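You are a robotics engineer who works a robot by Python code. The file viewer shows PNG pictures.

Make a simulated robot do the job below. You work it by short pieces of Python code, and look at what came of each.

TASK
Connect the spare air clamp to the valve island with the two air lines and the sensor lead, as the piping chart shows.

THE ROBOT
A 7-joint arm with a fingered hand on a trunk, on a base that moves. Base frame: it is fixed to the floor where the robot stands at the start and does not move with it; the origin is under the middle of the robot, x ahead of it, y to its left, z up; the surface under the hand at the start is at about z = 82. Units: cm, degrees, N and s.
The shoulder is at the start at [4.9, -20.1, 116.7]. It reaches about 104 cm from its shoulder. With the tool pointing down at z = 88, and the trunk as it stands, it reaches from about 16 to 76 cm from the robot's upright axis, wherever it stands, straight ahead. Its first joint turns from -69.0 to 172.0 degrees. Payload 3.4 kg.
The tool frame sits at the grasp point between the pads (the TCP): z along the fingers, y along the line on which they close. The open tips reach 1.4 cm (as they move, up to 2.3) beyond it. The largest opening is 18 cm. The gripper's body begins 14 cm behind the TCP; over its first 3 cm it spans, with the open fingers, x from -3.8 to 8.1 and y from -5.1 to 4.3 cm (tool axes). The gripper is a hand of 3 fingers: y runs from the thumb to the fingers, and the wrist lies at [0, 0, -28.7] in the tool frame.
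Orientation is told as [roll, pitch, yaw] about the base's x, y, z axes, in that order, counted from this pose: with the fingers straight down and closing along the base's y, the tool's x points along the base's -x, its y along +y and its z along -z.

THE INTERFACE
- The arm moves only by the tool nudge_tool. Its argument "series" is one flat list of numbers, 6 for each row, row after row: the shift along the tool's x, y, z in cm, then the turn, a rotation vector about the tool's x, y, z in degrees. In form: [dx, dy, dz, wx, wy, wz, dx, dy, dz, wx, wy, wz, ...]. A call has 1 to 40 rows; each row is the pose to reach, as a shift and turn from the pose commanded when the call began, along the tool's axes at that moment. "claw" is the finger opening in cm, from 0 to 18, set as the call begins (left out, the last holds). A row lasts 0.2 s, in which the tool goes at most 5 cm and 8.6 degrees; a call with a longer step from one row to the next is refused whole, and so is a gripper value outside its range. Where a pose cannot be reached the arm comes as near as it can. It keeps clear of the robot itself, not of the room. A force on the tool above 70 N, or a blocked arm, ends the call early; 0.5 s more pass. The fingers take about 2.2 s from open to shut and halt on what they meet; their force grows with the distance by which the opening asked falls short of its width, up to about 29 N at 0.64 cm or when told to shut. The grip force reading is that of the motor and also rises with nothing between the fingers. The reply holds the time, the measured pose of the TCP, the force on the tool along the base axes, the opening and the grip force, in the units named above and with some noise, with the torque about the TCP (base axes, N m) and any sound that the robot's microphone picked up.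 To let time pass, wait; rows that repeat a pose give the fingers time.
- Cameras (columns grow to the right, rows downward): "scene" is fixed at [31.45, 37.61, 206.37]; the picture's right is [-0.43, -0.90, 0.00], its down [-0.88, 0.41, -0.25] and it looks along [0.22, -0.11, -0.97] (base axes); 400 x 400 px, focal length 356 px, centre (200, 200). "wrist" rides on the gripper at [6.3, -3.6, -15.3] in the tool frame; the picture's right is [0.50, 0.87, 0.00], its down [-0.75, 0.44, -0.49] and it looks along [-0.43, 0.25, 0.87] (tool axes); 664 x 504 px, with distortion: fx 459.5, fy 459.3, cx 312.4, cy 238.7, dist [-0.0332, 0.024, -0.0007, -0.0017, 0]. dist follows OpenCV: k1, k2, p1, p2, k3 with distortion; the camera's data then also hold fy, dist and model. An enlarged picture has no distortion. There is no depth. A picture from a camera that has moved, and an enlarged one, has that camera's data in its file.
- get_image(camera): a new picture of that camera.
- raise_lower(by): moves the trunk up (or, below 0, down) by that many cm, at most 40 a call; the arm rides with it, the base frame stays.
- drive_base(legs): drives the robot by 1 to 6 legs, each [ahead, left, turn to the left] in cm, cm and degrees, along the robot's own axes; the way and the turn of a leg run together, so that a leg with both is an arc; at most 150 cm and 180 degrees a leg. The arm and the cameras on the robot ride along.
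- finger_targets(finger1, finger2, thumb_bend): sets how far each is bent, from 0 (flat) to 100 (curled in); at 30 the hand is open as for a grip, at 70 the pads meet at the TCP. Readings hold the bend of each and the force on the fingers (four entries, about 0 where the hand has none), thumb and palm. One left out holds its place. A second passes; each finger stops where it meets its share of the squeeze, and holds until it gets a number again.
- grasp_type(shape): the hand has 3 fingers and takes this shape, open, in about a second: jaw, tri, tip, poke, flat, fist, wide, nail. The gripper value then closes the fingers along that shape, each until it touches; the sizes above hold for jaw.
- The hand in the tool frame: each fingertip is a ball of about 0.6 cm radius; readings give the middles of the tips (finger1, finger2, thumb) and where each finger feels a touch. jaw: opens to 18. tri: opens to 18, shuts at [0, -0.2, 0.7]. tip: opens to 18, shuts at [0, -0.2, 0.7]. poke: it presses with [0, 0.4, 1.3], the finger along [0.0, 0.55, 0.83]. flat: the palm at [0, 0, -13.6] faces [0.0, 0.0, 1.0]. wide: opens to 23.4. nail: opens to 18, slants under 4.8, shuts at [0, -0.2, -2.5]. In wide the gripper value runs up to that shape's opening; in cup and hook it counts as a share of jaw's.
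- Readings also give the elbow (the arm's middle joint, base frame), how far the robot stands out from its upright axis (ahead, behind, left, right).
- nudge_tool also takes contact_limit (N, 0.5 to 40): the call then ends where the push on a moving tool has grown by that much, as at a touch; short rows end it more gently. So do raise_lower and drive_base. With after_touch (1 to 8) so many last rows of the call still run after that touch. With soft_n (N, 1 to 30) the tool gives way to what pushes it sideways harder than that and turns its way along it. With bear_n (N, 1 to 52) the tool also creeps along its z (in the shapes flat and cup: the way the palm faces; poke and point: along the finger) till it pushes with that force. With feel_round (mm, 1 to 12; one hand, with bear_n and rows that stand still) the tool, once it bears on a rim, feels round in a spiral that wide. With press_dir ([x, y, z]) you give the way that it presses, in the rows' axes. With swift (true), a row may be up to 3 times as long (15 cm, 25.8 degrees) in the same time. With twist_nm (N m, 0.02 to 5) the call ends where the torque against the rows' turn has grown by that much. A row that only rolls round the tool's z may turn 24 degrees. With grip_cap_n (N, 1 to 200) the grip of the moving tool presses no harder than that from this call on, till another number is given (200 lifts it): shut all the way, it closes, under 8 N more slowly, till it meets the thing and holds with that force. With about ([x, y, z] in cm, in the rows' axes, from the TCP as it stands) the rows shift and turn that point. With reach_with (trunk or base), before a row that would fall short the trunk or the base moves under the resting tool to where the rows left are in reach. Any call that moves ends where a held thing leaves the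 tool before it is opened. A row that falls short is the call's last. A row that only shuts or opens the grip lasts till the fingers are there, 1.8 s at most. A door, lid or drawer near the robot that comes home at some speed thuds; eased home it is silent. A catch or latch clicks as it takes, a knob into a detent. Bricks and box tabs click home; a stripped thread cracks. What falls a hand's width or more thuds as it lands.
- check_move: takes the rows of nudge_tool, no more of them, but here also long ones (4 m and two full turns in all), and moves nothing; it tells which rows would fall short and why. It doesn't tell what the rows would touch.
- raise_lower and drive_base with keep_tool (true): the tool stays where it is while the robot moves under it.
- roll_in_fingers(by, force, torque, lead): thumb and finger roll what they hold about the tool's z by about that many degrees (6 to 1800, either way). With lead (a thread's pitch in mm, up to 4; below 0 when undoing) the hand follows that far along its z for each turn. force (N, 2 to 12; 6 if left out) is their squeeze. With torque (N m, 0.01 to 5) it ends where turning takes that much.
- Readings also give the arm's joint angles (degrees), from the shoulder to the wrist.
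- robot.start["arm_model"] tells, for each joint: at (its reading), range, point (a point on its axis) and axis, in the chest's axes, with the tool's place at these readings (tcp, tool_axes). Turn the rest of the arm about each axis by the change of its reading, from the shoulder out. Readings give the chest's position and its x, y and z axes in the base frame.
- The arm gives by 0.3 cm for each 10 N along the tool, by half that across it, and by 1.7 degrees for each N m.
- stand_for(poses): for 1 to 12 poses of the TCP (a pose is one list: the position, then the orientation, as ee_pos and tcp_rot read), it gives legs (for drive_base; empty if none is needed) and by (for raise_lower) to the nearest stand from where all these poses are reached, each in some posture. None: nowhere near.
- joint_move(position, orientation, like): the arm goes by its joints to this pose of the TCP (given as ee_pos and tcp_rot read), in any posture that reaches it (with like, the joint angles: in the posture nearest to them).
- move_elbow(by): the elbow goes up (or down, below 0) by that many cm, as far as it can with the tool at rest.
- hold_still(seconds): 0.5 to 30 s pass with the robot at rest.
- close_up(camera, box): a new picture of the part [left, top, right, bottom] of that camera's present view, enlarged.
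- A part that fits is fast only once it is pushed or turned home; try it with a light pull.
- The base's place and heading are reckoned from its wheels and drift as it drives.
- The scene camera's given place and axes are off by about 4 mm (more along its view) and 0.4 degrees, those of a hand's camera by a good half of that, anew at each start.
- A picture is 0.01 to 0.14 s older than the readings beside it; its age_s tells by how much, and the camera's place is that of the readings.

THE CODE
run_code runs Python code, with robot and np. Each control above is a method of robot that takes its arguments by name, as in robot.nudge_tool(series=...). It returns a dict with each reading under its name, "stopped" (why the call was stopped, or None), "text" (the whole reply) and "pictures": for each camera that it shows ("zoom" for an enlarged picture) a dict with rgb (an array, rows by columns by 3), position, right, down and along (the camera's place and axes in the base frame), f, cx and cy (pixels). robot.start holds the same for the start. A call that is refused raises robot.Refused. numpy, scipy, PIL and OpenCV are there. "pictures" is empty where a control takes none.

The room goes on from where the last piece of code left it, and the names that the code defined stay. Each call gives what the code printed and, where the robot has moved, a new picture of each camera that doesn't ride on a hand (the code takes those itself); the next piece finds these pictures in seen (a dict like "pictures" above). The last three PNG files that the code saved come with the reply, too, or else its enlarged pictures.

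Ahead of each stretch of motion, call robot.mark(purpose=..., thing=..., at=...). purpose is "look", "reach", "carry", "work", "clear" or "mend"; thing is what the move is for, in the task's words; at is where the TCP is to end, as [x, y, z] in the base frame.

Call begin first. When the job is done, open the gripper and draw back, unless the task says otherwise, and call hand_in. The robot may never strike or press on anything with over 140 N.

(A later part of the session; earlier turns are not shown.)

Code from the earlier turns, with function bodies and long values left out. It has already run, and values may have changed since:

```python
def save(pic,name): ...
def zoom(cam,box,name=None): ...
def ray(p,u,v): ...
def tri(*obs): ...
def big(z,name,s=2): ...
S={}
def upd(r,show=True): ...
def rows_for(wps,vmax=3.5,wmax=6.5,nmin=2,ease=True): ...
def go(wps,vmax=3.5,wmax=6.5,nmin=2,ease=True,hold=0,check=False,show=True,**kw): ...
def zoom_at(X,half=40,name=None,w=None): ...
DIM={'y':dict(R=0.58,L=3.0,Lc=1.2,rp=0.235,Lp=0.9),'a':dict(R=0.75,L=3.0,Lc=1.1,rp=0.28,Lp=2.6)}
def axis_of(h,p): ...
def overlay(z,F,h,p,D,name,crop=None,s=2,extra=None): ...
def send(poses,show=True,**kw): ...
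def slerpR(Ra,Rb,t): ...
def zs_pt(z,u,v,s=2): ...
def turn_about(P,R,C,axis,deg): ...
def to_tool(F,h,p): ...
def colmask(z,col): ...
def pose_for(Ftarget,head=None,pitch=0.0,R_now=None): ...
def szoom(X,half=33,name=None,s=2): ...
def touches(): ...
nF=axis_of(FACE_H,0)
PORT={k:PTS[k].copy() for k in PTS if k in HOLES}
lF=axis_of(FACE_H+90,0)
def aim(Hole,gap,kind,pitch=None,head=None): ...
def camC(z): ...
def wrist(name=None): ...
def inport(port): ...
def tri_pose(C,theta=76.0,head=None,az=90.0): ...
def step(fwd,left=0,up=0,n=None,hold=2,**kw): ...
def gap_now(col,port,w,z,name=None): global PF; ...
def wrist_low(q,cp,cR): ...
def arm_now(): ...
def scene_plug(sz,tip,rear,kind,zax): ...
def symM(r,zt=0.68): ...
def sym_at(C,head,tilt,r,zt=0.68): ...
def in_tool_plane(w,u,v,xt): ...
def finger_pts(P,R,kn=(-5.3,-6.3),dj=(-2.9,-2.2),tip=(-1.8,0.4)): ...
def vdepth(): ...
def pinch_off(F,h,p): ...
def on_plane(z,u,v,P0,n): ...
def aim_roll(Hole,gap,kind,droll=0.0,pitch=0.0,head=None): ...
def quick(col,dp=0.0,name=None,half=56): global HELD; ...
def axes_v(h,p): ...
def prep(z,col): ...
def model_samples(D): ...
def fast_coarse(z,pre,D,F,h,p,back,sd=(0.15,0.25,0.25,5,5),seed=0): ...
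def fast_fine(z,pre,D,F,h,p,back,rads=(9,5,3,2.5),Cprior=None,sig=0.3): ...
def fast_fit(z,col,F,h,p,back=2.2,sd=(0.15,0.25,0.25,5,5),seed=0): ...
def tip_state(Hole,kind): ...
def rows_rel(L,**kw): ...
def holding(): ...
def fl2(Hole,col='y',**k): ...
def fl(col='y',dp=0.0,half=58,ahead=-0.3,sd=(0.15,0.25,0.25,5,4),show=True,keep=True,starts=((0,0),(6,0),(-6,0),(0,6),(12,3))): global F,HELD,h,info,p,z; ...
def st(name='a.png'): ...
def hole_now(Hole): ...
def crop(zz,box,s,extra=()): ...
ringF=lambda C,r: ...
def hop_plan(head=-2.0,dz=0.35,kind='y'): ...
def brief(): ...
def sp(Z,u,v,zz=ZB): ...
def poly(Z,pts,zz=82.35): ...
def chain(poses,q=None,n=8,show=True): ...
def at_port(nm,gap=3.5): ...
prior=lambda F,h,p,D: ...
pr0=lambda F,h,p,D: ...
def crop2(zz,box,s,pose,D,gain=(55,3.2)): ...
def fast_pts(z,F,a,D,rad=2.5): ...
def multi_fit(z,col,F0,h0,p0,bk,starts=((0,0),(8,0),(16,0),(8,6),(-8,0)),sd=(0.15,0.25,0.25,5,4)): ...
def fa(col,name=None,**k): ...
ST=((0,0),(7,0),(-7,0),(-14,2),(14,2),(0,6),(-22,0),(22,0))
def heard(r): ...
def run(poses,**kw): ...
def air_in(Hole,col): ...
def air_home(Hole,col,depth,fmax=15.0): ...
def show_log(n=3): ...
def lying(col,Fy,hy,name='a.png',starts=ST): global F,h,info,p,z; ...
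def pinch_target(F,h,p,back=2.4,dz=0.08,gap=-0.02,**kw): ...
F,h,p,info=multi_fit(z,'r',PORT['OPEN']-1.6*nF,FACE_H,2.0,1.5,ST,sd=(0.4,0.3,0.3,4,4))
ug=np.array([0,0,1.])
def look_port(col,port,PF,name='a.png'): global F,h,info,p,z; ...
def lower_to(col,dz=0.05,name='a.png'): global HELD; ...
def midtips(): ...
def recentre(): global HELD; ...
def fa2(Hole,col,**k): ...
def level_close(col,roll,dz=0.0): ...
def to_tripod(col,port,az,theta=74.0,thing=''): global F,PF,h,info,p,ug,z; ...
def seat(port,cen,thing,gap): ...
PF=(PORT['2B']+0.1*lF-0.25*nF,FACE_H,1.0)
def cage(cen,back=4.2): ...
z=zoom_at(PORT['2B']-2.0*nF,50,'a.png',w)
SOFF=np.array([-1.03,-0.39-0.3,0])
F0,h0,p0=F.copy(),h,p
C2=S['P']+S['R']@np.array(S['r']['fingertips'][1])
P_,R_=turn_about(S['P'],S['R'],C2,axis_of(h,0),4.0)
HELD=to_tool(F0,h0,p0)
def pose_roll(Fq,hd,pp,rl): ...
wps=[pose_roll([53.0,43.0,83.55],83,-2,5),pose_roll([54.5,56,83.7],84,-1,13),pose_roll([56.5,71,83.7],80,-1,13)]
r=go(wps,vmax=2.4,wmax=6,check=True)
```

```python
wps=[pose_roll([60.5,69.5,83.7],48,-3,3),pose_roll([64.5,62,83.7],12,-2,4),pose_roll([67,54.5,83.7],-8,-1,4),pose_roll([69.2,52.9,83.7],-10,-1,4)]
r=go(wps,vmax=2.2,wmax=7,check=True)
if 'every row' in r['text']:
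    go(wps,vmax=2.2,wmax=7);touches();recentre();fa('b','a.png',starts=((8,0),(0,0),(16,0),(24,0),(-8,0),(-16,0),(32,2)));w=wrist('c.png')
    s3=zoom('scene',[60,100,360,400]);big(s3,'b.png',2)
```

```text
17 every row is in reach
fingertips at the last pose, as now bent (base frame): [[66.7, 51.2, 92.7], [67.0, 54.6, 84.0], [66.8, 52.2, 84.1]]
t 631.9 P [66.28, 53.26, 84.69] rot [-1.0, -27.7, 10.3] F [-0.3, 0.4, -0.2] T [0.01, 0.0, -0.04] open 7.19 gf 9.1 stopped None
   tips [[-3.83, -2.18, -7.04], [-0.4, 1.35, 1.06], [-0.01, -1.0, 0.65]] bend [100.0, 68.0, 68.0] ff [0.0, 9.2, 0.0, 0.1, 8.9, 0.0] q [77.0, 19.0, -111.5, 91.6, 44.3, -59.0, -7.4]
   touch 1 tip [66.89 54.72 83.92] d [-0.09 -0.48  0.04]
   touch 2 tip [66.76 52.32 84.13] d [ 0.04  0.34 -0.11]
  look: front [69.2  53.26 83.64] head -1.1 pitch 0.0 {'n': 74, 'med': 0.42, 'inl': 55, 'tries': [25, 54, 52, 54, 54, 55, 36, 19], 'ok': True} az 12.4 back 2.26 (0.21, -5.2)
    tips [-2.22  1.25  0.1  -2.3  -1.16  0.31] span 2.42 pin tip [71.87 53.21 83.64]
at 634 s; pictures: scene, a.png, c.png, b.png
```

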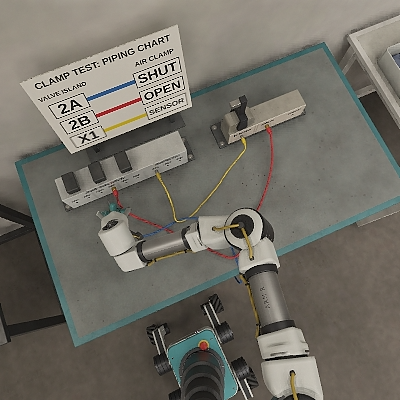

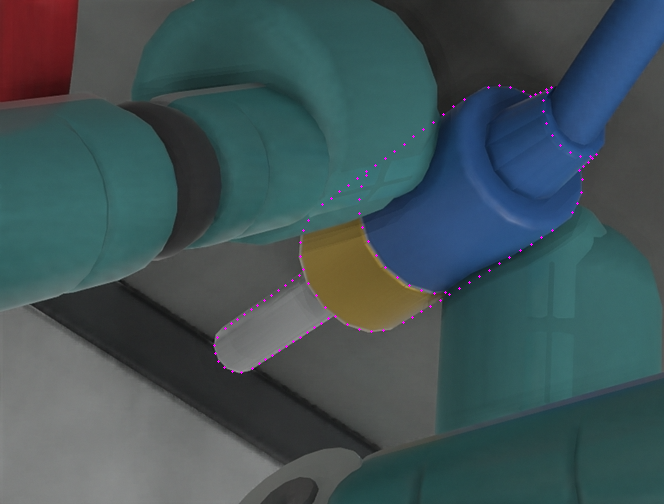

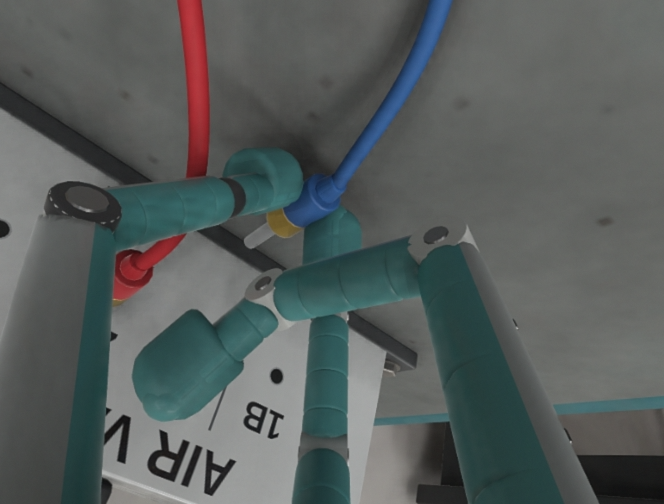

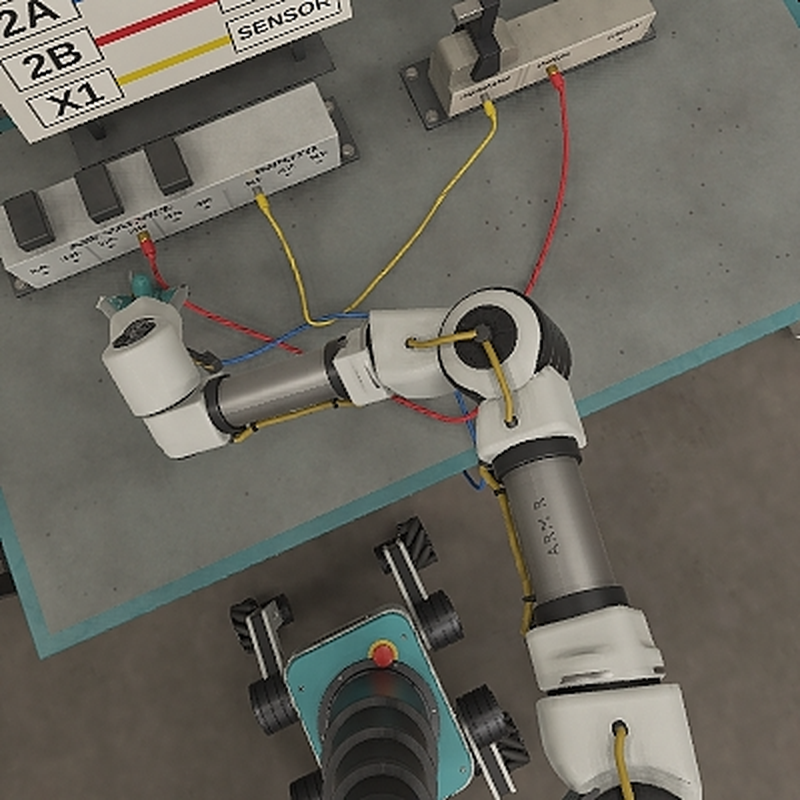

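```python
LOG=[];THING='blue air line plug into 2A';PORT['2A']=np.array([74.70,53.33,87.78]);Hole=PORT['2A'].copy()
recentre();ok=fa('b',starts=ST[:3])
if ok and -0.15<pinch_off(F,h,p)[0]<0.36:
    Pt,Rt=aim(Hole,1.1,'a',pitch=-3.0);Pt=Pt+[0,0,-0.15]
    robot.mark(purpose='carry',thing='blue air line, first plug to 2A',at=[float(x) for x in Pt])
    go([(Pt,Rt)],vmax=1.6,wmax=6.5)
    dep,Hole=air_in(Hole,'b');print('depth',dep)
    if dep is not None and dep>0.8:
        robot.mark(purpose='clear',thing='blue air line plug in 2A',at=[float(x) for x in S['P']-0.3*nF])
        rows_rel([(-0.3,0,0)],grip_cap_n=5);r=upd(robot.finger_targets(finger1=100,finger2=63.5,thumb_bend=64.5))
    show_log(2)
else: overlay(z,F,h,p,DIM['a'],'a.png',s=1)
w=wrist('c.png')
```

```text
look: front [69.19 53.26 83.65] head -1.0 pitch 0.1 {'n': 76, 'med': 0.42, 'inl': 59, 'tries': [59, 57, 57, 57], 'ok': True} az 12.3 back 2.26 (0.2, -5.2)
    tips [-2.21  1.25  0.09 -2.3  -1.16  0.31] span 2.42 pin tip [71.86 53.21 83.65]
t 637.9 P [67.67, 53.47, 88.91] rot [-0.5, -25.0, 8.9] F [-0.1, 0.1, 0.5] T [0.0, 0.0, 0.01] open 7.19 gf 8.8 stopped None
   tips [[-3.83, -2.18, -7.04], [-0.4, 1.35, 1.06], [-0.01, -1.0, 0.65]] bend [100.0, 68.0, 68.0] ff [0.1, 9.3, 0.0, 0.1, 9.0, 0.0] q [81.6, 18.1, -109.1, 90.8, 54.0, -61.4, -11.8]
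  look: front [70.57 53.61 88.14] head -0.9 pitch 3.7 {'n': 72, 'med': 0.1, 'inl': 69, 'tries': [69], 'ok': True} az 10.4 back 2.31 (0.29, -5.4)
  gap/left/up [ 1.17 -0.18 -0.53]
  hole seen [74.7  53.42 87.8 ]
  t 639.2 F [0.6, -0.5, -0.1] None ff 9.1 9.0 tips [[-0.4, 1.35, 1.06], [-0.01, -1.0, 0.65]]  []
  look: front [71.25 53.57 87.83] head -0.7 pitch 2.9 {'n': 71, 'med': 0.35, 'inl': 64, 'tries': [61, 60, 58, 59, 61, 58, 59, 59, 64], 'ok': True} az 8.9 back 2.31 (0.31, -6.2)
  gap/left/up [ 0.49 -0.09 -0.16]
  t 641.3 F [-4.1, -0.9, -0.4] None ff 9.1 10.0 tips [[-0.33, 1.28, 1.05], [-0.01, -1.0, 0.65]]  []
  look: front [73.41 53.42 87.74] head -4.3 pitch 2.8 {'n': 61, 'med': 0.42, 'inl': 52, 'tries': [46, 50, 47, 48, 52, 50, 35, 48, 38], 'ok': True} az 10.7 back 2.26 (0.37, -6.4)
  gap/left/up [-1.68  0.15 -0.07]
depth 1.6765895589895596
  t 641.8 F [-1.4, 0.2, -1.2] None ff 1.7 2.0 tips [[-0.51, 1.39, 1.09], [-0.01, -1.13, 0.78]] None []
t 643.1 P [70.78, 53.44, 88.97] rot [0.5, -18.4, 6.0] F [-0.3, 0.1, 0.2] T [0.0, 0.0, 0.0] open 7.13 gf 0.1 stopped None
   tips [[-3.83, -2.18, -7.04], [-1.71, 1.04, 0.78], [0.01, -1.99, 0.78]] bend [100.0, 64.0, 64.0] ff [0.1, 0.1, 0.0, 0.0, 0.1, 0.1] q [82.0, 12.5, -106.4, 77.1, 67.7, -61.9, -22.7]
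at 643 s; pictures: scene, a.png, b.png, c.png
```

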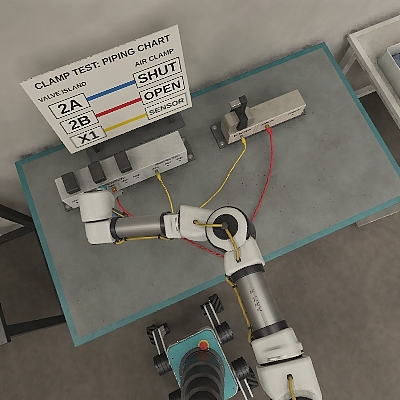

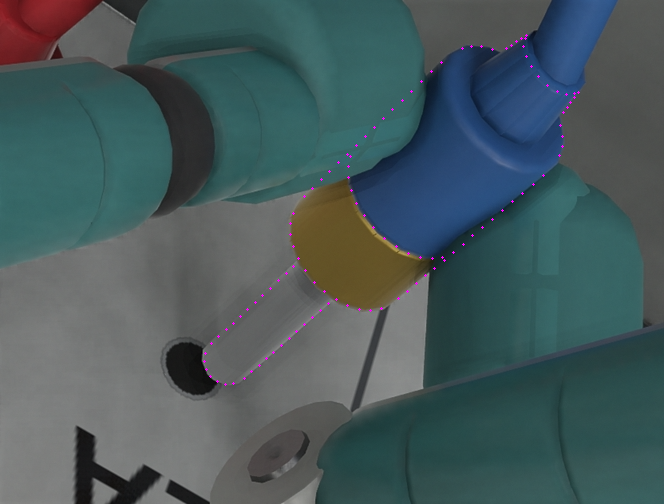

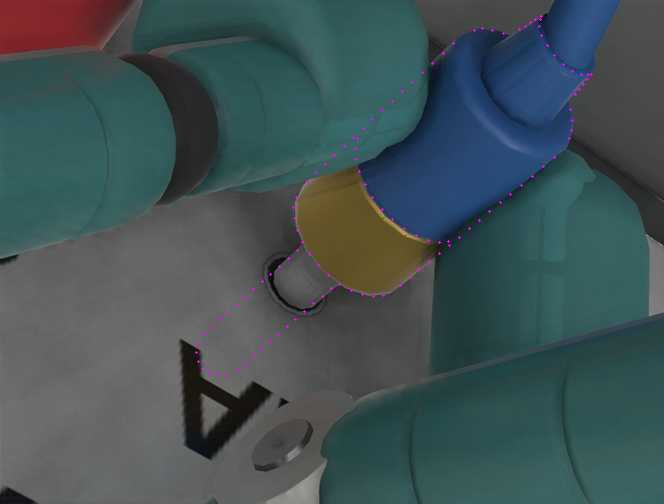

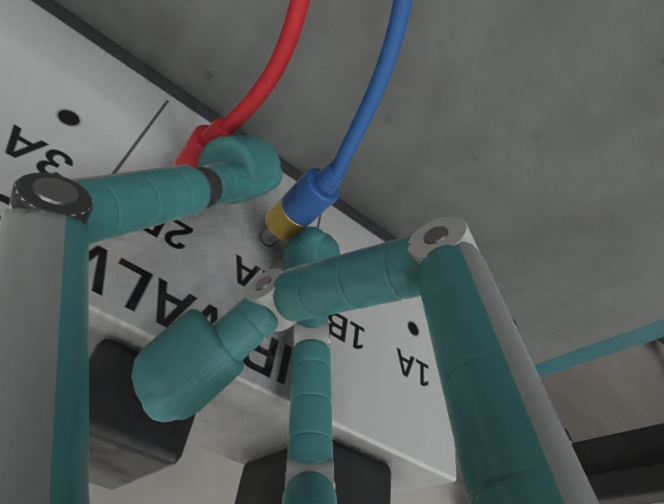

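```python
PORT['2A']=np.array([74.70,53.40,87.8])
out=to_tripod('b','2A',110.0,thing='blue air line plug in 2A')
if out:
    Pt,Rt=out;Pt=Pt-0.4*nF
    go([(Pt+0.9*ug-0.2*nF,Rt),(Pt,Rt)],vmax=1.0,wmax=5,claw=2.5,contact_limit=3)
    cen=look_port('b','2A',PF);print(wrist_low(*arm_now()));w=wrist('c.png')
```

```text
[-1.21 -0.12 -0.01] -2.038571837331847 2.350009900548717 {'n': 81, 'med': 0.69, 'inl': 63, 'tries': [63, 57, 57, 62, 60, 55, 60, 60, 48]}
18 every row is in reach
fingertips at the last pose, as now bent (base frame): [[61.9, 59.0, 93.5], [68.6, 55.9, 89.0], [69.6, 55.1, 92.4]]
t 648.6 P [68.4, 54.42, 90.77] rot [-72.9, 19.3, 93.8] F [-0.8, -0.1, 0.5] T [0.01, -0.03, 0.02] open 3.52 gf 0.1 stopped None
   tips [[1.99, 1.19, 0.69], [-2.1, 1.26, 0.69], [-0.04, -2.55, 0.76]] bend [62.0, 62.0, 62.0] ff [0.0, 0.0, 0.1, 0.1, 0.0, 0.0] q [70.8, 11.6, -128.3, 87.4, -9.1, -82.0, -70.2]
(np.float64(88.3), array([39., 51., 94.]))
t 650.3 P [68.56, 53.55, 88.12] rot [-72.9, 19.3, 93.7] F [0.5, 0.3, 0.4] T [-0.06, -0.01, 0.01] open 2.47 gf 0.1 stopped None
   tips [[1.78, 0.85, 0.7], [-1.61, 0.94, 0.7], [0.09, -1.89, 0.78]] bend [64.0, 65.0, 65.0] ff [0.1, 0.0, 0.0, 0.0, 0.0, 0.0] q [65.9, 12.6, -125.4, 82.8, -13.6, -79.2, -71.1]
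plug [-1.14 -0.01 -0.06] yaw 0.0 pitch 1.2 83 0.28 tips centre [-4.14 -0.11  0.2 ] [-4.24 -4.61 -3.57]
(np.float64(85.5), array([39., 51., 91.]))
at 650 s; pictures: scene, b.png, a.png, c.png
```

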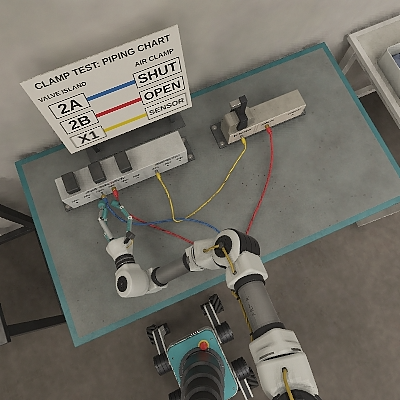

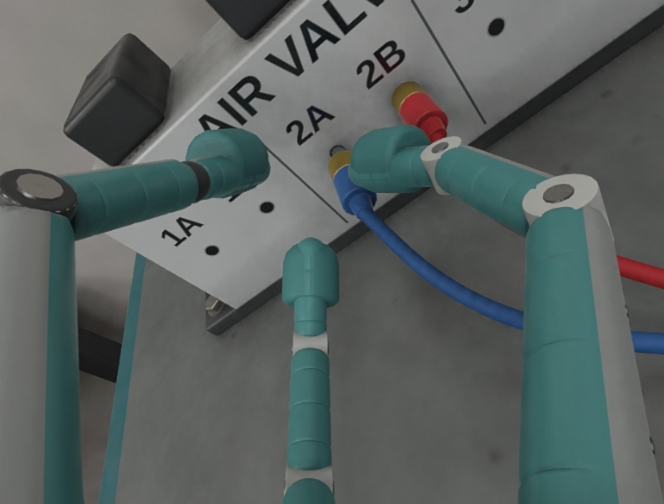

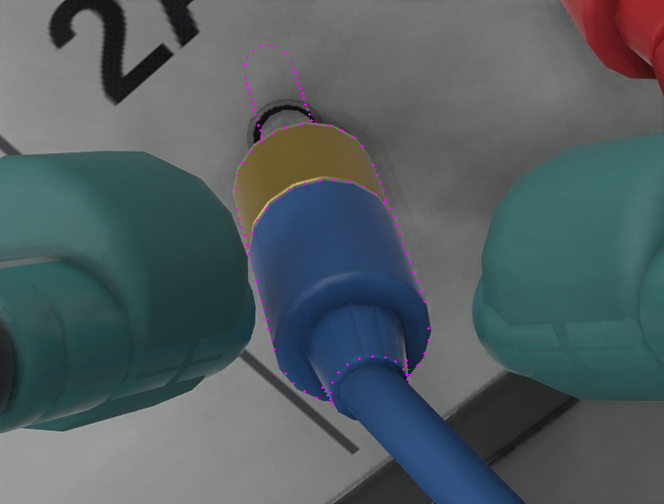

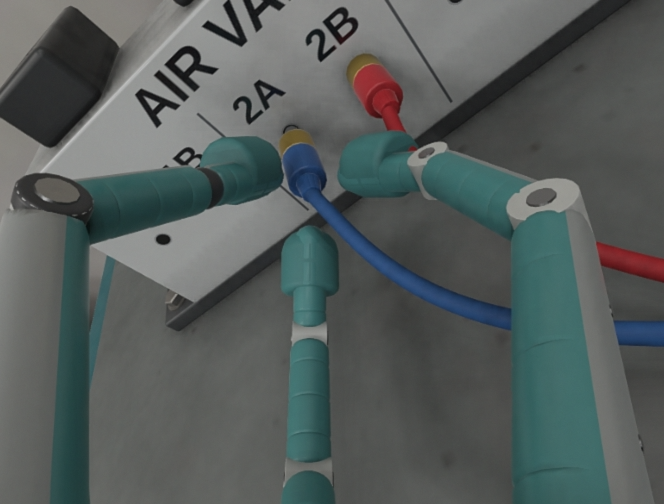

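```python
def seat2(port,cen,thing,gap):
    robot.mark(purpose='work',thing=thing,at=[float(x) for x in S['P']+(gap+0.5)*nF])
    d=-cen[1]*lF+(-4.2-cen[0])*nF-np.array([0,0,cen[2]-0.05])
    send([(S['P']+d,S['R'])]*3,claw=0.6,grip_cap_n=13,show=False)
    r=send([(S['P']+x*nF,S['R']) for x in (0.15,0.3,0.45,0.55)],contact_limit=2.0);touches()
    r=send([(S['P'],S['R'])]*3,claw=0.0);touches();print(r.get('mean force'))
    f=r['finger forces'];good=sum(x>1.0 for x in (f[0],f[1],f[4]))>=2 and np.linalg.norm(r['ft_force'][1:])<3.5
    if good: r=step(gap+1.0,0,0.0,n=int((gap+1.0)/0.19),hold=2,contact_limit=21);touches()
    w=wrist();z=zoom_at(PORT[port]-2.0*nF,50,'a.png',w);sz=szoom(PORT[port]+[-1,0,0],12,'b.png');return r
r=seat2('2A',cen,'blue air line plug into 2A',1.15)
```

```text
t 652.7 P [68.63, 53.72, 87.85] rot [-72.9, 19.3, 93.7] F [-0.6, 1.5, 0.9] T [0.03, -0.05, -0.03] open 0.92 gf 13.1 stopped stopped in row 3: the force on the tool changed by as much as was asked; the commanded pose now lies on the row's line, as far along as the tool got
   tips [[0.87, 0.43, 0.71], [-0.49, 0.37, 0.55], [0.02, -0.97, 0.57]] bend [69.0, 70.0, 68.0] ff [1.7, 1.4, 0.1, 0.0, 6.2, 0.0] q [65.7, 12.6, -125.3, 82.5, -13.8, -79.0, -71.0]
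   touch 0 tip [69.25 52.73 87.55] d [0.2  0.51 0.2 ]
   touch 1 tip [69.03 54.04 87.2 ] d [ 0.39 -0.24  0.39]
   touch 2 tip [69.44 54.01 88.57] d [ 0.04 -0.23 -0.36]
t 653.4 P [68.63, 53.72, 87.84] rot [-72.9, 19.3, 93.7] F [-0.8, 1.3, 1.1] T [0.03, -0.05, 0.05] open 0.92 gf 12.9 stopped None
   tips [[0.87, 0.43, 0.71], [-0.52, 0.22, 0.64], [0.02, -0.97, 0.57]] bend [69.0, 70.0, 68.0] ff [1.6, 1.3, 0.1, 0.1, 6.4, 0.0] q [65.7, 12.6, -125.3, 82.5, -13.8, -79.0, -71.0]
   touch 0 tip [69.25 52.73 87.54] d [0.13 0.37 0.17]
   touch 1 tip [69.15 54.11 87.29] d [ 0.22 -0.31  0.28]
   touch 2 tip [69.44 54.01 88.56] d [ 0.02 -0.2  -0.44]
[-0.06, 1.09, 0.94]
t 656.2 P [69.99, 53.76, 87.91] rot [-72.8, 19.2, 93.8] F [-16.1, 0.9, 3.5] T [-0.01, -0.03, -0.06] open 1.02 gf 13.1 stopped None
   tips [[0.89, 0.51, 0.6], [-0.44, 0.33, 0.59], [0.05, -0.71, 0.42]] bend [68.0, 70.0, 68.0] ff [4.6, 2.5, 0.1, 0.0, 11.4, 0.0] q [65.7, 11.7, -124.8, 79.4, -13.1, -76.3, -71.1]
   mean [-16.59, 0.98, 2.66] ['heard: snap']
   touch 0 tip [70.48 52.73 87.58] d [0.17 0.44 0.06]
   touch 1 tip [70.44 54.04 87.3 ] d [ 0.1  -0.33  0.43]
   touch 2 tip [70.59 53.94 88.45] d [ 0.26 -0.2  -0.23]
at 656 s; pictures: scene, a.png, b.png
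```

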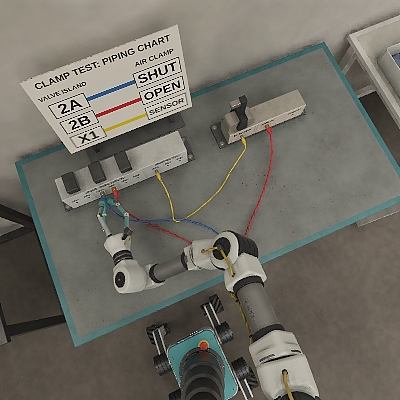

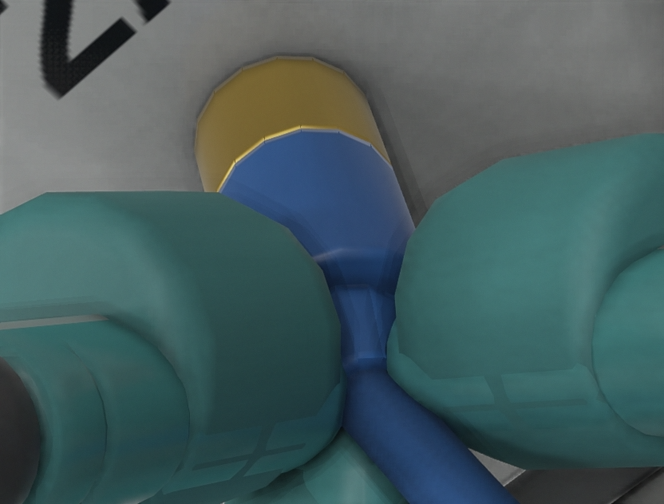

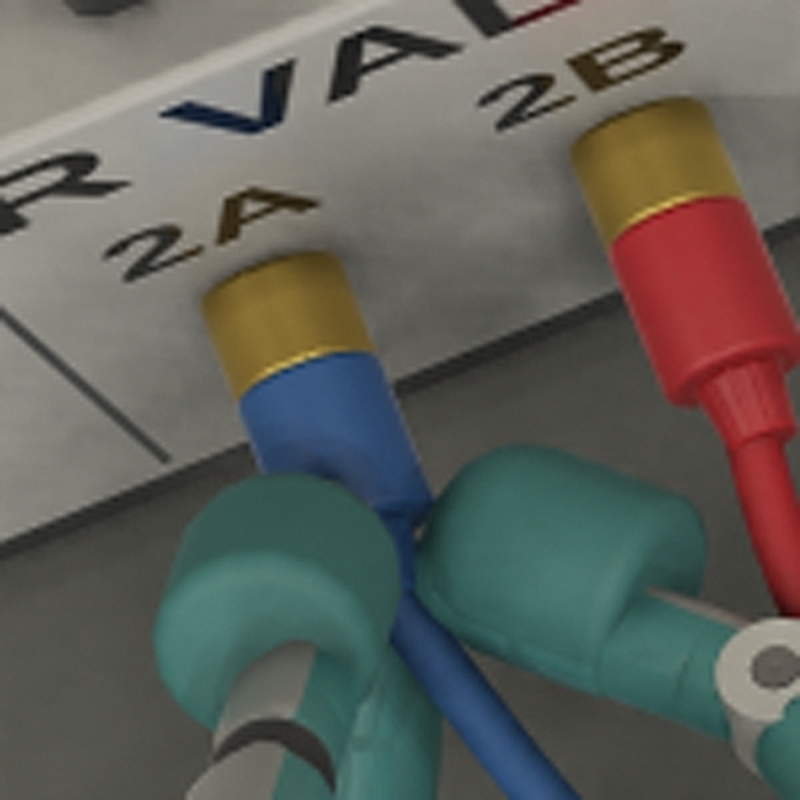

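```python
robot.mark(purpose='work',thing='blue air line plug in 2A, light pull',at=[float(x) for x in S['P']-0.5*nF])
step(-1.25,0,0.05,n=6,hold=2,grip_cap_n=17);touches()
w=wrist();sz=szoom(PORT['2A']+[-1,0,0],12,'a.png')
robot.mark(purpose='clear',thing='blue air line plug in 2A',at=[float(x) for x in S['P']+8*ug-3*nF])
send([(S['P']+0.2*nF,S['R'])]*3,claw=2.8,show=False)
go([(S['P']+2.5*ug-0.5*nF,S['R']),(S['P']+8.0*ug-3.0*nF,S['R'])],vmax=2.4)
s3=zoom('scene',[90,100,350,360]);big(s3,'b.png',2)
s2=zoom('scene',[200,240,290,330]);big(s2,'c.png',2)
```

```text
t 658.4 P [69.76, 53.7, 88.06] rot [-73.0, 19.2, 93.8] F [1.9, 2.4, 1.2] T [-0.01, 0.01, 0.04] open 0.7 gf 5.1 stopped None
   tips [[0.82, 0.42, 0.71], [-0.51, 0.24, 0.7], [-0.03, -0.86, 0.61]] bend [68.0, 70.0, 68.0] ff [0.8, 0.4, 0.0, 0.1, 5.4, 0.0] q [65.7, 12.4, -124.8, 80.8, -13.8, -77.3, -71.2]
   mean [1.69, 2.84, 0.83] []
   touch 0 tip [70.38 52.76 87.75] d [0.24 0.44 0.12]
   touch 1 tip [70.34 54.08 87.48] d [ 0.39 -0.31  0.24]
   touch 2 tip [70.58 53.99 88.66] d [ 0.08 -0.38 -0.26]
t 661.6 P [67.03, 56.38, 95.44] rot [-72.8, 19.2, 93.7] F [-0.5, 0.1, 0.2] T [0.04, 0.01, 0.01] open 2.88 gf 0.1 stopped None
   tips [[1.79, 0.97, 0.72], [-1.79, 1.03, 0.75], [-0.05, -2.04, 0.7]] bend [64.0, 64.0, 64.0] ff [0.0, 0.1, 0.0, 0.0, 0.1, 0.0] q [70.2, 12.7, -121.2, 93.4, -9.3, -86.1, -77.9]
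at 662 s; pictures: scene, a.png, b.png, c.png
```

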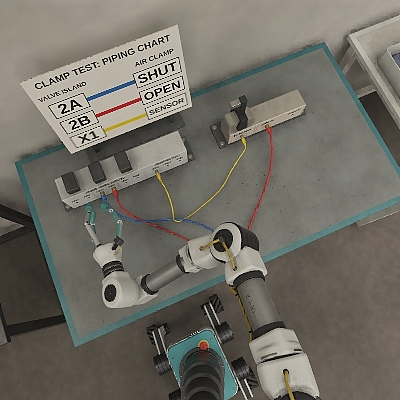

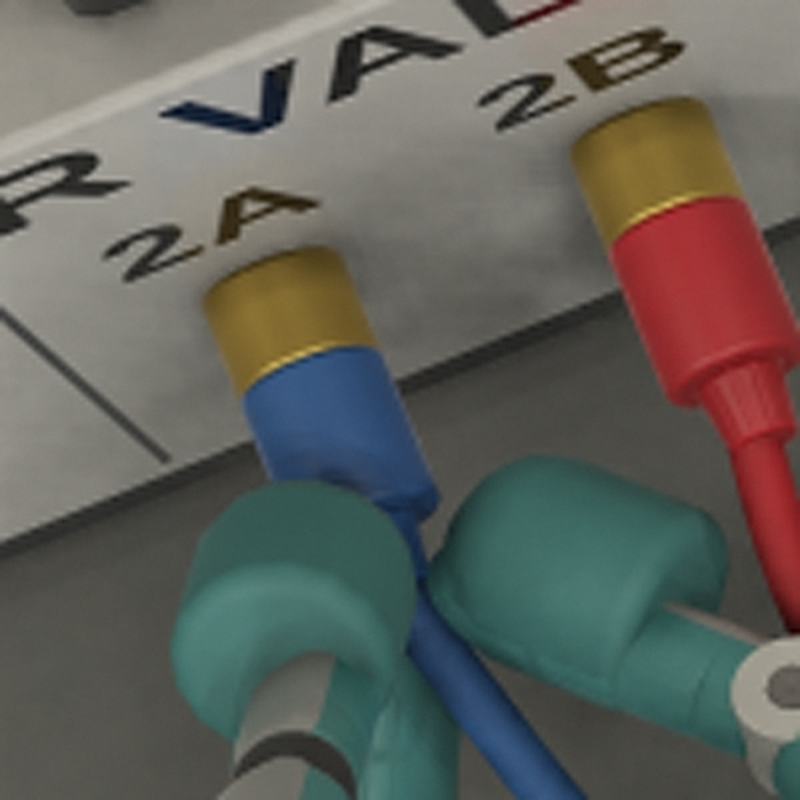

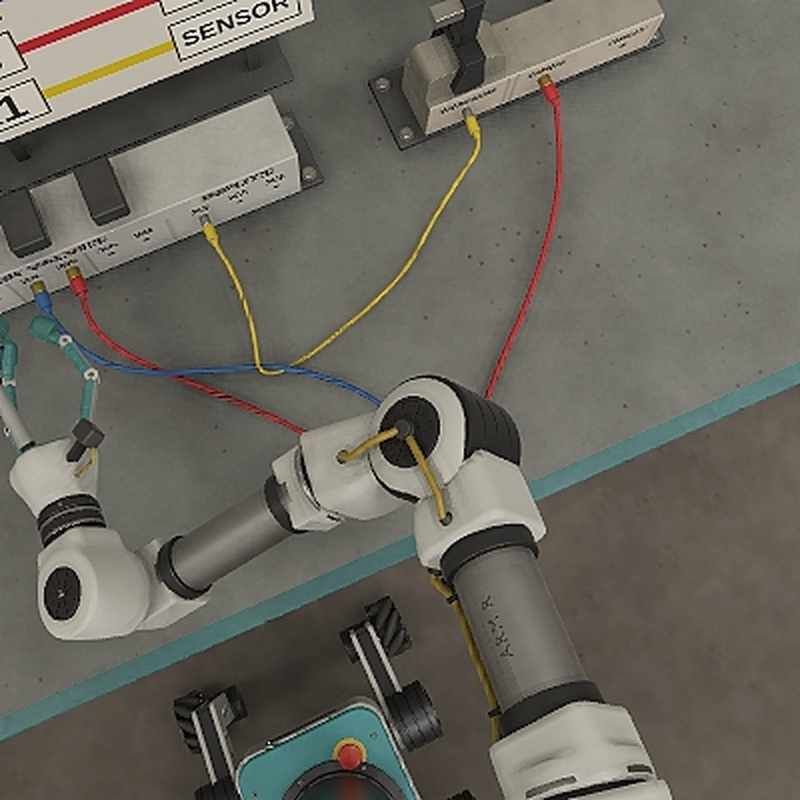

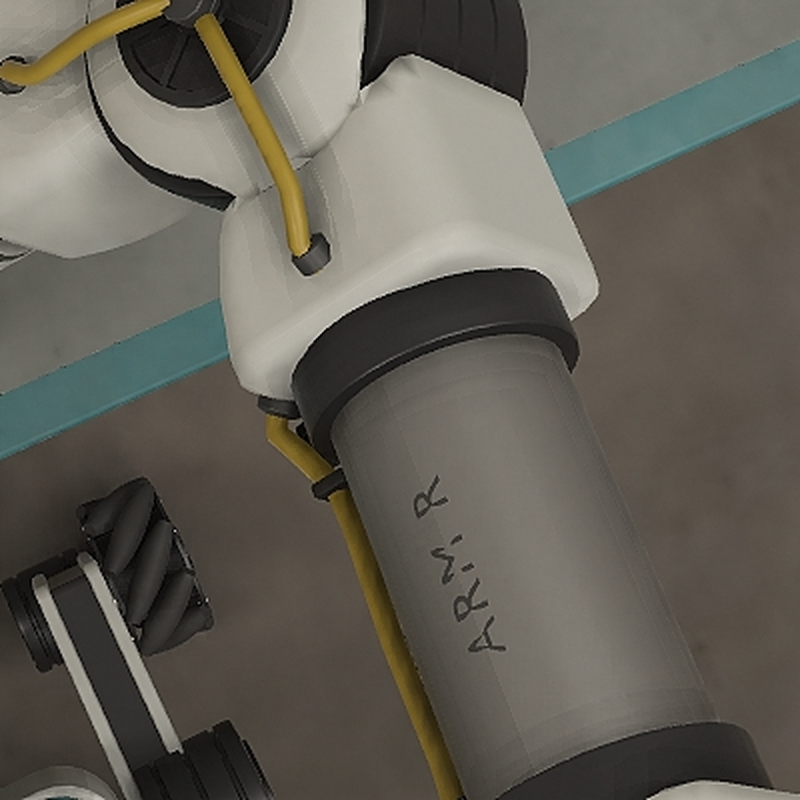

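```python
def hook_pose(C,theta=72.0,head=25.0,az=60.0): return tri_pose(np.array(C,float),theta,head=head,az=az)
for head in (10,30,50):
  for theta in (55,72):
    print('head',head,'theta',theta)
    P1,R1=hook_pose([17,14,60],theta,head)
    wps=[(np.array([50,38,104.]),slerpR(S['R'],R1,0.35)),(np.array([27,15,98.]),slerpR(S['R'],R1,0.8)),(np.array([18,12,80.]),R1),(P1,R1),hook_pose([31,22,50],theta,head)]
    rows=rows_for(wps,4.5,7)
    print('  ',len(rows),robot.check_move(series=[float(x) for x in rows.ravel()])['text'][:260])
```

```text
head 10 theta 55
   32 would fall short: row 9, 10, 11, 12, 13, 14, 15, 16, 17, 18, 19 (row 9: joint 4 at its end (1 is at the shoulder); short by 1.8 cm and 1.0 degrees; another posture of the arm reaches the last pose; with reach_with the robot looks for a place from which the row
head 10 theta 72
   32 would fall short: row 32 (row 32: joint 3, 4 at its end (1 is at the shoulder); short by 1.1 cm and 0.0 degrees; another posture of the arm reaches the last pose; with reach_with the robot looks for a place from which the rows are in reach)
fingertips at the l
head 30 theta 55
   32 would fall short: row 9, 10, 11, 12, 13, 14, 15, 16, 17 (row 9: joint 4 at its end (1 is at the shoulder); short by 3.2 cm and 2.0 degrees; another posture of the arm reaches the last pose; with reach_with the robot looks for a place from which the rows are in
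head 30 theta 72
   32 would fall short: row 29, 30, 31, 32 (row 29: joint 4 at its end (1 is at the shoulder); short by 3.1 cm and 0.0 degrees; the last pose is in reach with the trunk moved by -10.0 cm; with reach_with the robot looks for a place from which the rows are in reach)

head 50 theta 55
   32 would fall short: row 9, 10, 11, 12, 21, 22, 23, 24, 25, 26, 27, 28, 29, 30, 31, 32 (row 9: joint 3, 4 at its end (1 is at the shoulder); short by 2.5 cm and 2.0 degrees; another posture of the arm reaches the last pose; with reach_with the robot looks for a p
head 50 theta 72
   32 would fall short: row 27, 28, 29, 30, 31, 32 (row 27: joint 4 at its end (1 is at the shoulder); short by 1.6 cm and 0.0 degrees; the last pose is in reach with the trunk moved by -15.0 cm; with reach_with the robot looks for a place from which the rows are in
at 662 s; pictures: scene
```

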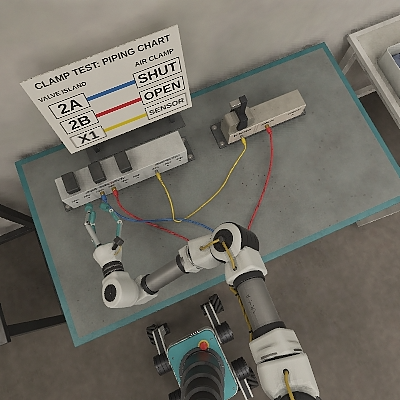

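```python
P1,R1=hook_pose([16,16,68],72,10)
wps=[(np.array([50,38,104.]),slerpR(S['R'],R1,0.35)),(np.array([27,16,98.]),slerpR(S['R'],R1,0.8)),(np.array([17,14,82.]),R1),(P1,R1)]
r=go(wps,vmax=4.3,wmax=7,check=True)
if 'every row' in r['text']:
    robot.mark(purpose='reach',thing='blue air line, hanging end',at=[30.0,21.0,56.0])
    go(wps,vmax=4.3,wmax=7,claw=10,grip_cap_n=13);print(S['r']['elbow'])
    w=wrist('a.png');s3=zoom('scene',[130,170,330,370]);big(s3,'b.png',2)
```

```text
24 every row is in reach
fingertips at the last pose, as now bent (base frame): [[15.7, 14.7, 66.3], [15.7, 17.9, 68.0], [16.7, 15.0, 69.6]]
t 667.6 P [15.41, 15.79, 68.04] rot [-69.8, -28.0, 90.0] F [-0.4, 0.3, 0.7] T [0.01, -0.02, 0.01] open 9.92 gf 0.1 stopped None
   tips [[4.81, 2.83, 0.66], [-4.86, 2.83, 0.72], [-0.05, -5.61, 0.66]] bend [48.0, 48.0, 48.0] ff [0.0, 0.0, 0.1, 0.0, 0.0, 0.0] q [5.8, 55.4, -118.8, 71.3, -84.1, -92.2, 13.6]
[1.58, 0.48, 108.61]
at 668 s; pictures: scene, a.png, b.png
```

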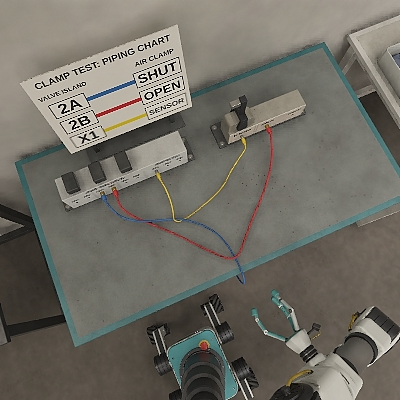

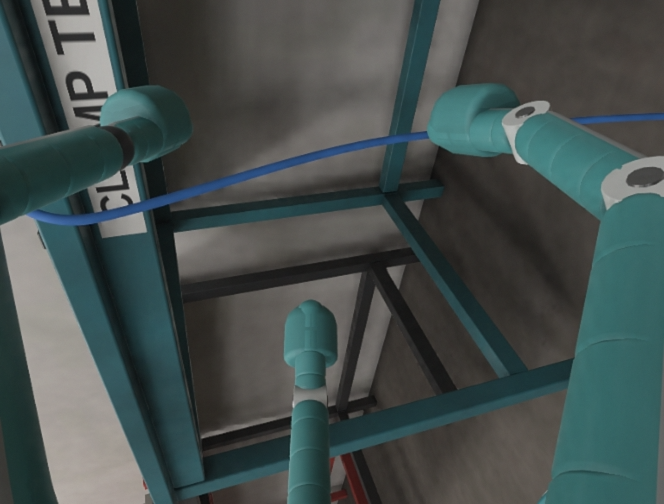

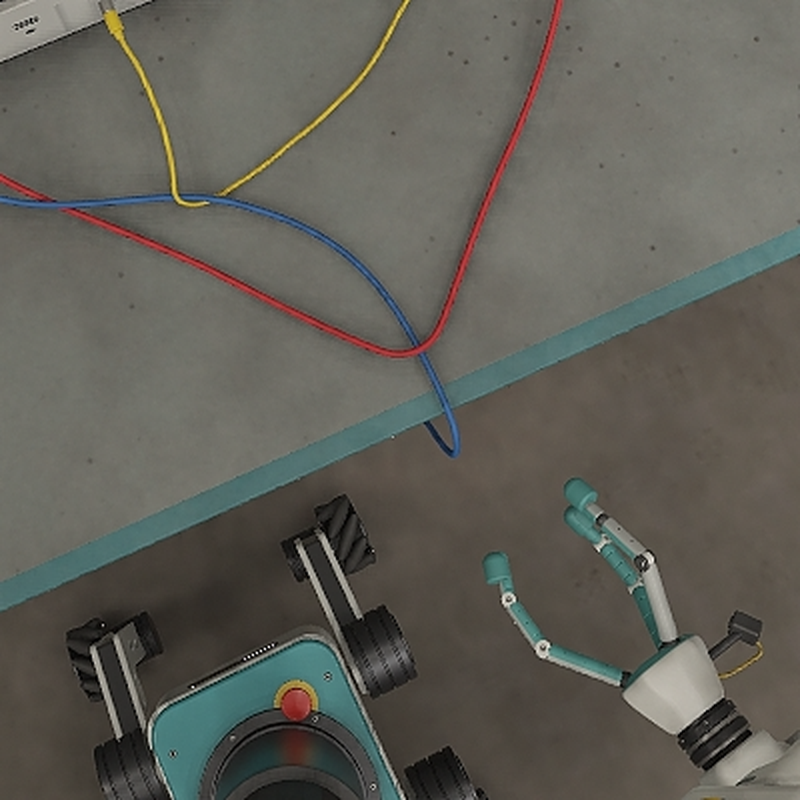

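```python
scn=dict(s3);scn['position']=np.array(s3['position'])+SOFF
sp_pts=np.array([(447,410),(455,435),(458,450),(453,456),(445,450),(435,437),(425,422),(410,400),(395,380)],float)
dense=np.vstack([a+(b-a)*t for a,b in zip(sp_pts[2:-1],sp_pts[3:]) for t in np.linspace(0,1,12)])
CAB=[]
for u,v in ((35,215),(70,220),(120,212),(200,190),(270,168),(350,147),(425,135),(590,120),(660,117)):
    best=None
    for q in dense:
        X,e=tri((scn,*zs_pt(scn,*q)),(w,u,v))
        e=float(np.max(np.abs(e)))
        if best is None or e<best[0]: best=(e,X,q)
    print((u,v),best[1].round(1),round(best[0],2),best[2].round(0));CAB.append(best[1])
zz=zoom('wrist',[250,100,410,221]);save(zz,'a.png')
zz2=zoom('wrist',[560,80,664,159]);save(zz2,'b.png')
for Z_ in (zz,zz2):
    m=colmask(Z_,'b');print([ (int(m[:,c].sum())) for c in (100,330,600)],Z_['f'])
for nm,(u,v) in (('apron bottom',(168,200)),('apron top',(95,200)),('apron bottom',(125,10)),):
    o,d=ray(w,u,v);print(nm,[(o+d*(x-o[0])/d[0]).round(1) for x in (31,33,35)])
```

```text
(35, 215) [26.5 22.  80.7] 0.0 [457. 452.]
(70, 220) [26.2 22.3 78.9] 0.09 [453. 456.]
(120, 212) [26.1 22.1 76.2] 0.14 [453. 456.]
(200, 190) [26.8 21.8 71.5] 0.0 [445. 450.]
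(270, 168) [28.2 21.6 66.8] 0.0 [435. 437.]
(350, 147) [29.  21.1 60.8] 0.0 [430. 429.]
(425, 135) [28.5 20.4 55.3] 0.01 [432. 433.]
(590, 120) [25.  18.4 44.5] 0.12 [453. 456.]
(660, 117) [24.6 18.  38.6] 0.5 [453. 456.]
[38, 35, 35] 1899.3
[23, 43, 41] 2858.9
apron bottom [array([31. , 25.1, 73.5]), array([33. , 26.4, 73.6]), array([35. , 27.7, 73.6])]
apron top [array([31. , 24.4, 78.2]), array([33. , 25.6, 78.6]), array([35. , 26.9, 79. ])]
apron bottom [array([31. , 12.6, 74.1]), array([33. , 13. , 74.2]), array([35. , 13.5, 74.3])]
at 668 s; pictures: a.png, b.png
```

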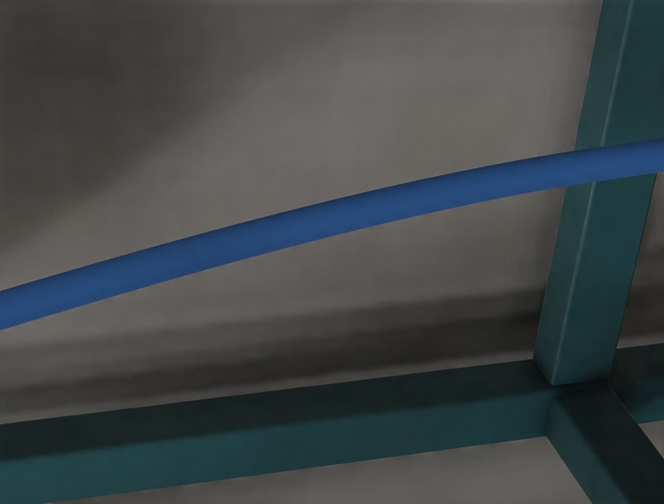

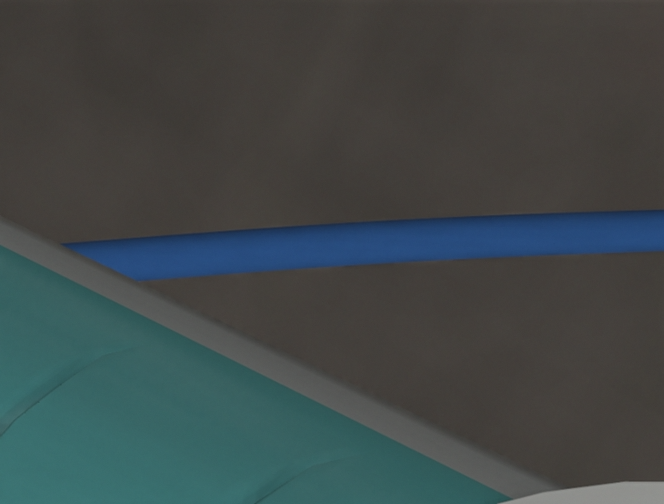

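```python
Ph,Rh=hook_pose([30,21,40],57,10);zt=Rh[:,2];lt=axis_of(100,0)
robot.mark(purpose='reach',thing='blue air line, hanging end',at=[float(x) for x in Ph+6*zt-1.6*lt])
r=upd(robot.raise_lower(by=-16));print(r['chest position'],r['elbow'])
Pa=Ph-7.0*zt-1.6*lt
r=go([(Pa,Rh),(Ph+6*zt-1.6*lt,Rh)],vmax=2.5,wmax=6,check=True)
if 'every row' in r['text']:
    go([(Pa,Rh)],vmax=2.5,wmax=6);w2=wrist('a.png')
    s4=zoom('scene',[190,230,310,350]);big(s4,'b.png',2)
```

```text
t 670.2 P [15.37, 15.77, 52.13] rot [-69.7, -28.3, 89.9] F [0.0, 0.6, 0.6] T [0.01, -0.03, 0.01] open 9.92 gf 0.0 stopped None
   tips [[4.81, 2.83, 0.66], [-4.86, 2.83, 0.72], [-0.05, -5.61, 0.66]] bend [48.0, 48.0, 48.0] ff [0.1, 0.1, 0.0, 0.0, 0.1, 0.1] q [-10.6, 57.1, -87.1, 69.9, -100.1, -83.2, 14.5]
[1.9, 50.23, 116.78] [-2.74, -0.17, 94.17]
12 every row is in reach
fingertips at the last pose, as now bent (base frame): [[33.1, 17.1, 32.7], [34.3, 25.9, 36.7], [38.3, 18.1, 40.8]]
t 672.1 P [23.89, 18.46, 44.27] rot [-53.1, -24.7, 82.7] F [0.5, 0.3, -0.2] T [-0.01, 0.01, 0.0] open 9.92 gf 0.1 stopped None
   tips [[4.81, 2.83, 0.66], [-4.86, 2.83, 0.72], [-0.05, -5.61, 0.66]] bend [48.0, 48.0, 48.0] ff [0.0, 0.1, 0.1, 0.1, 0.0, 0.0] q [-1.2, 56.7, -85.1, 74.7, -91.6, -57.3, 8.0]
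at 672 s; pictures: scene, a.png, b.png
```

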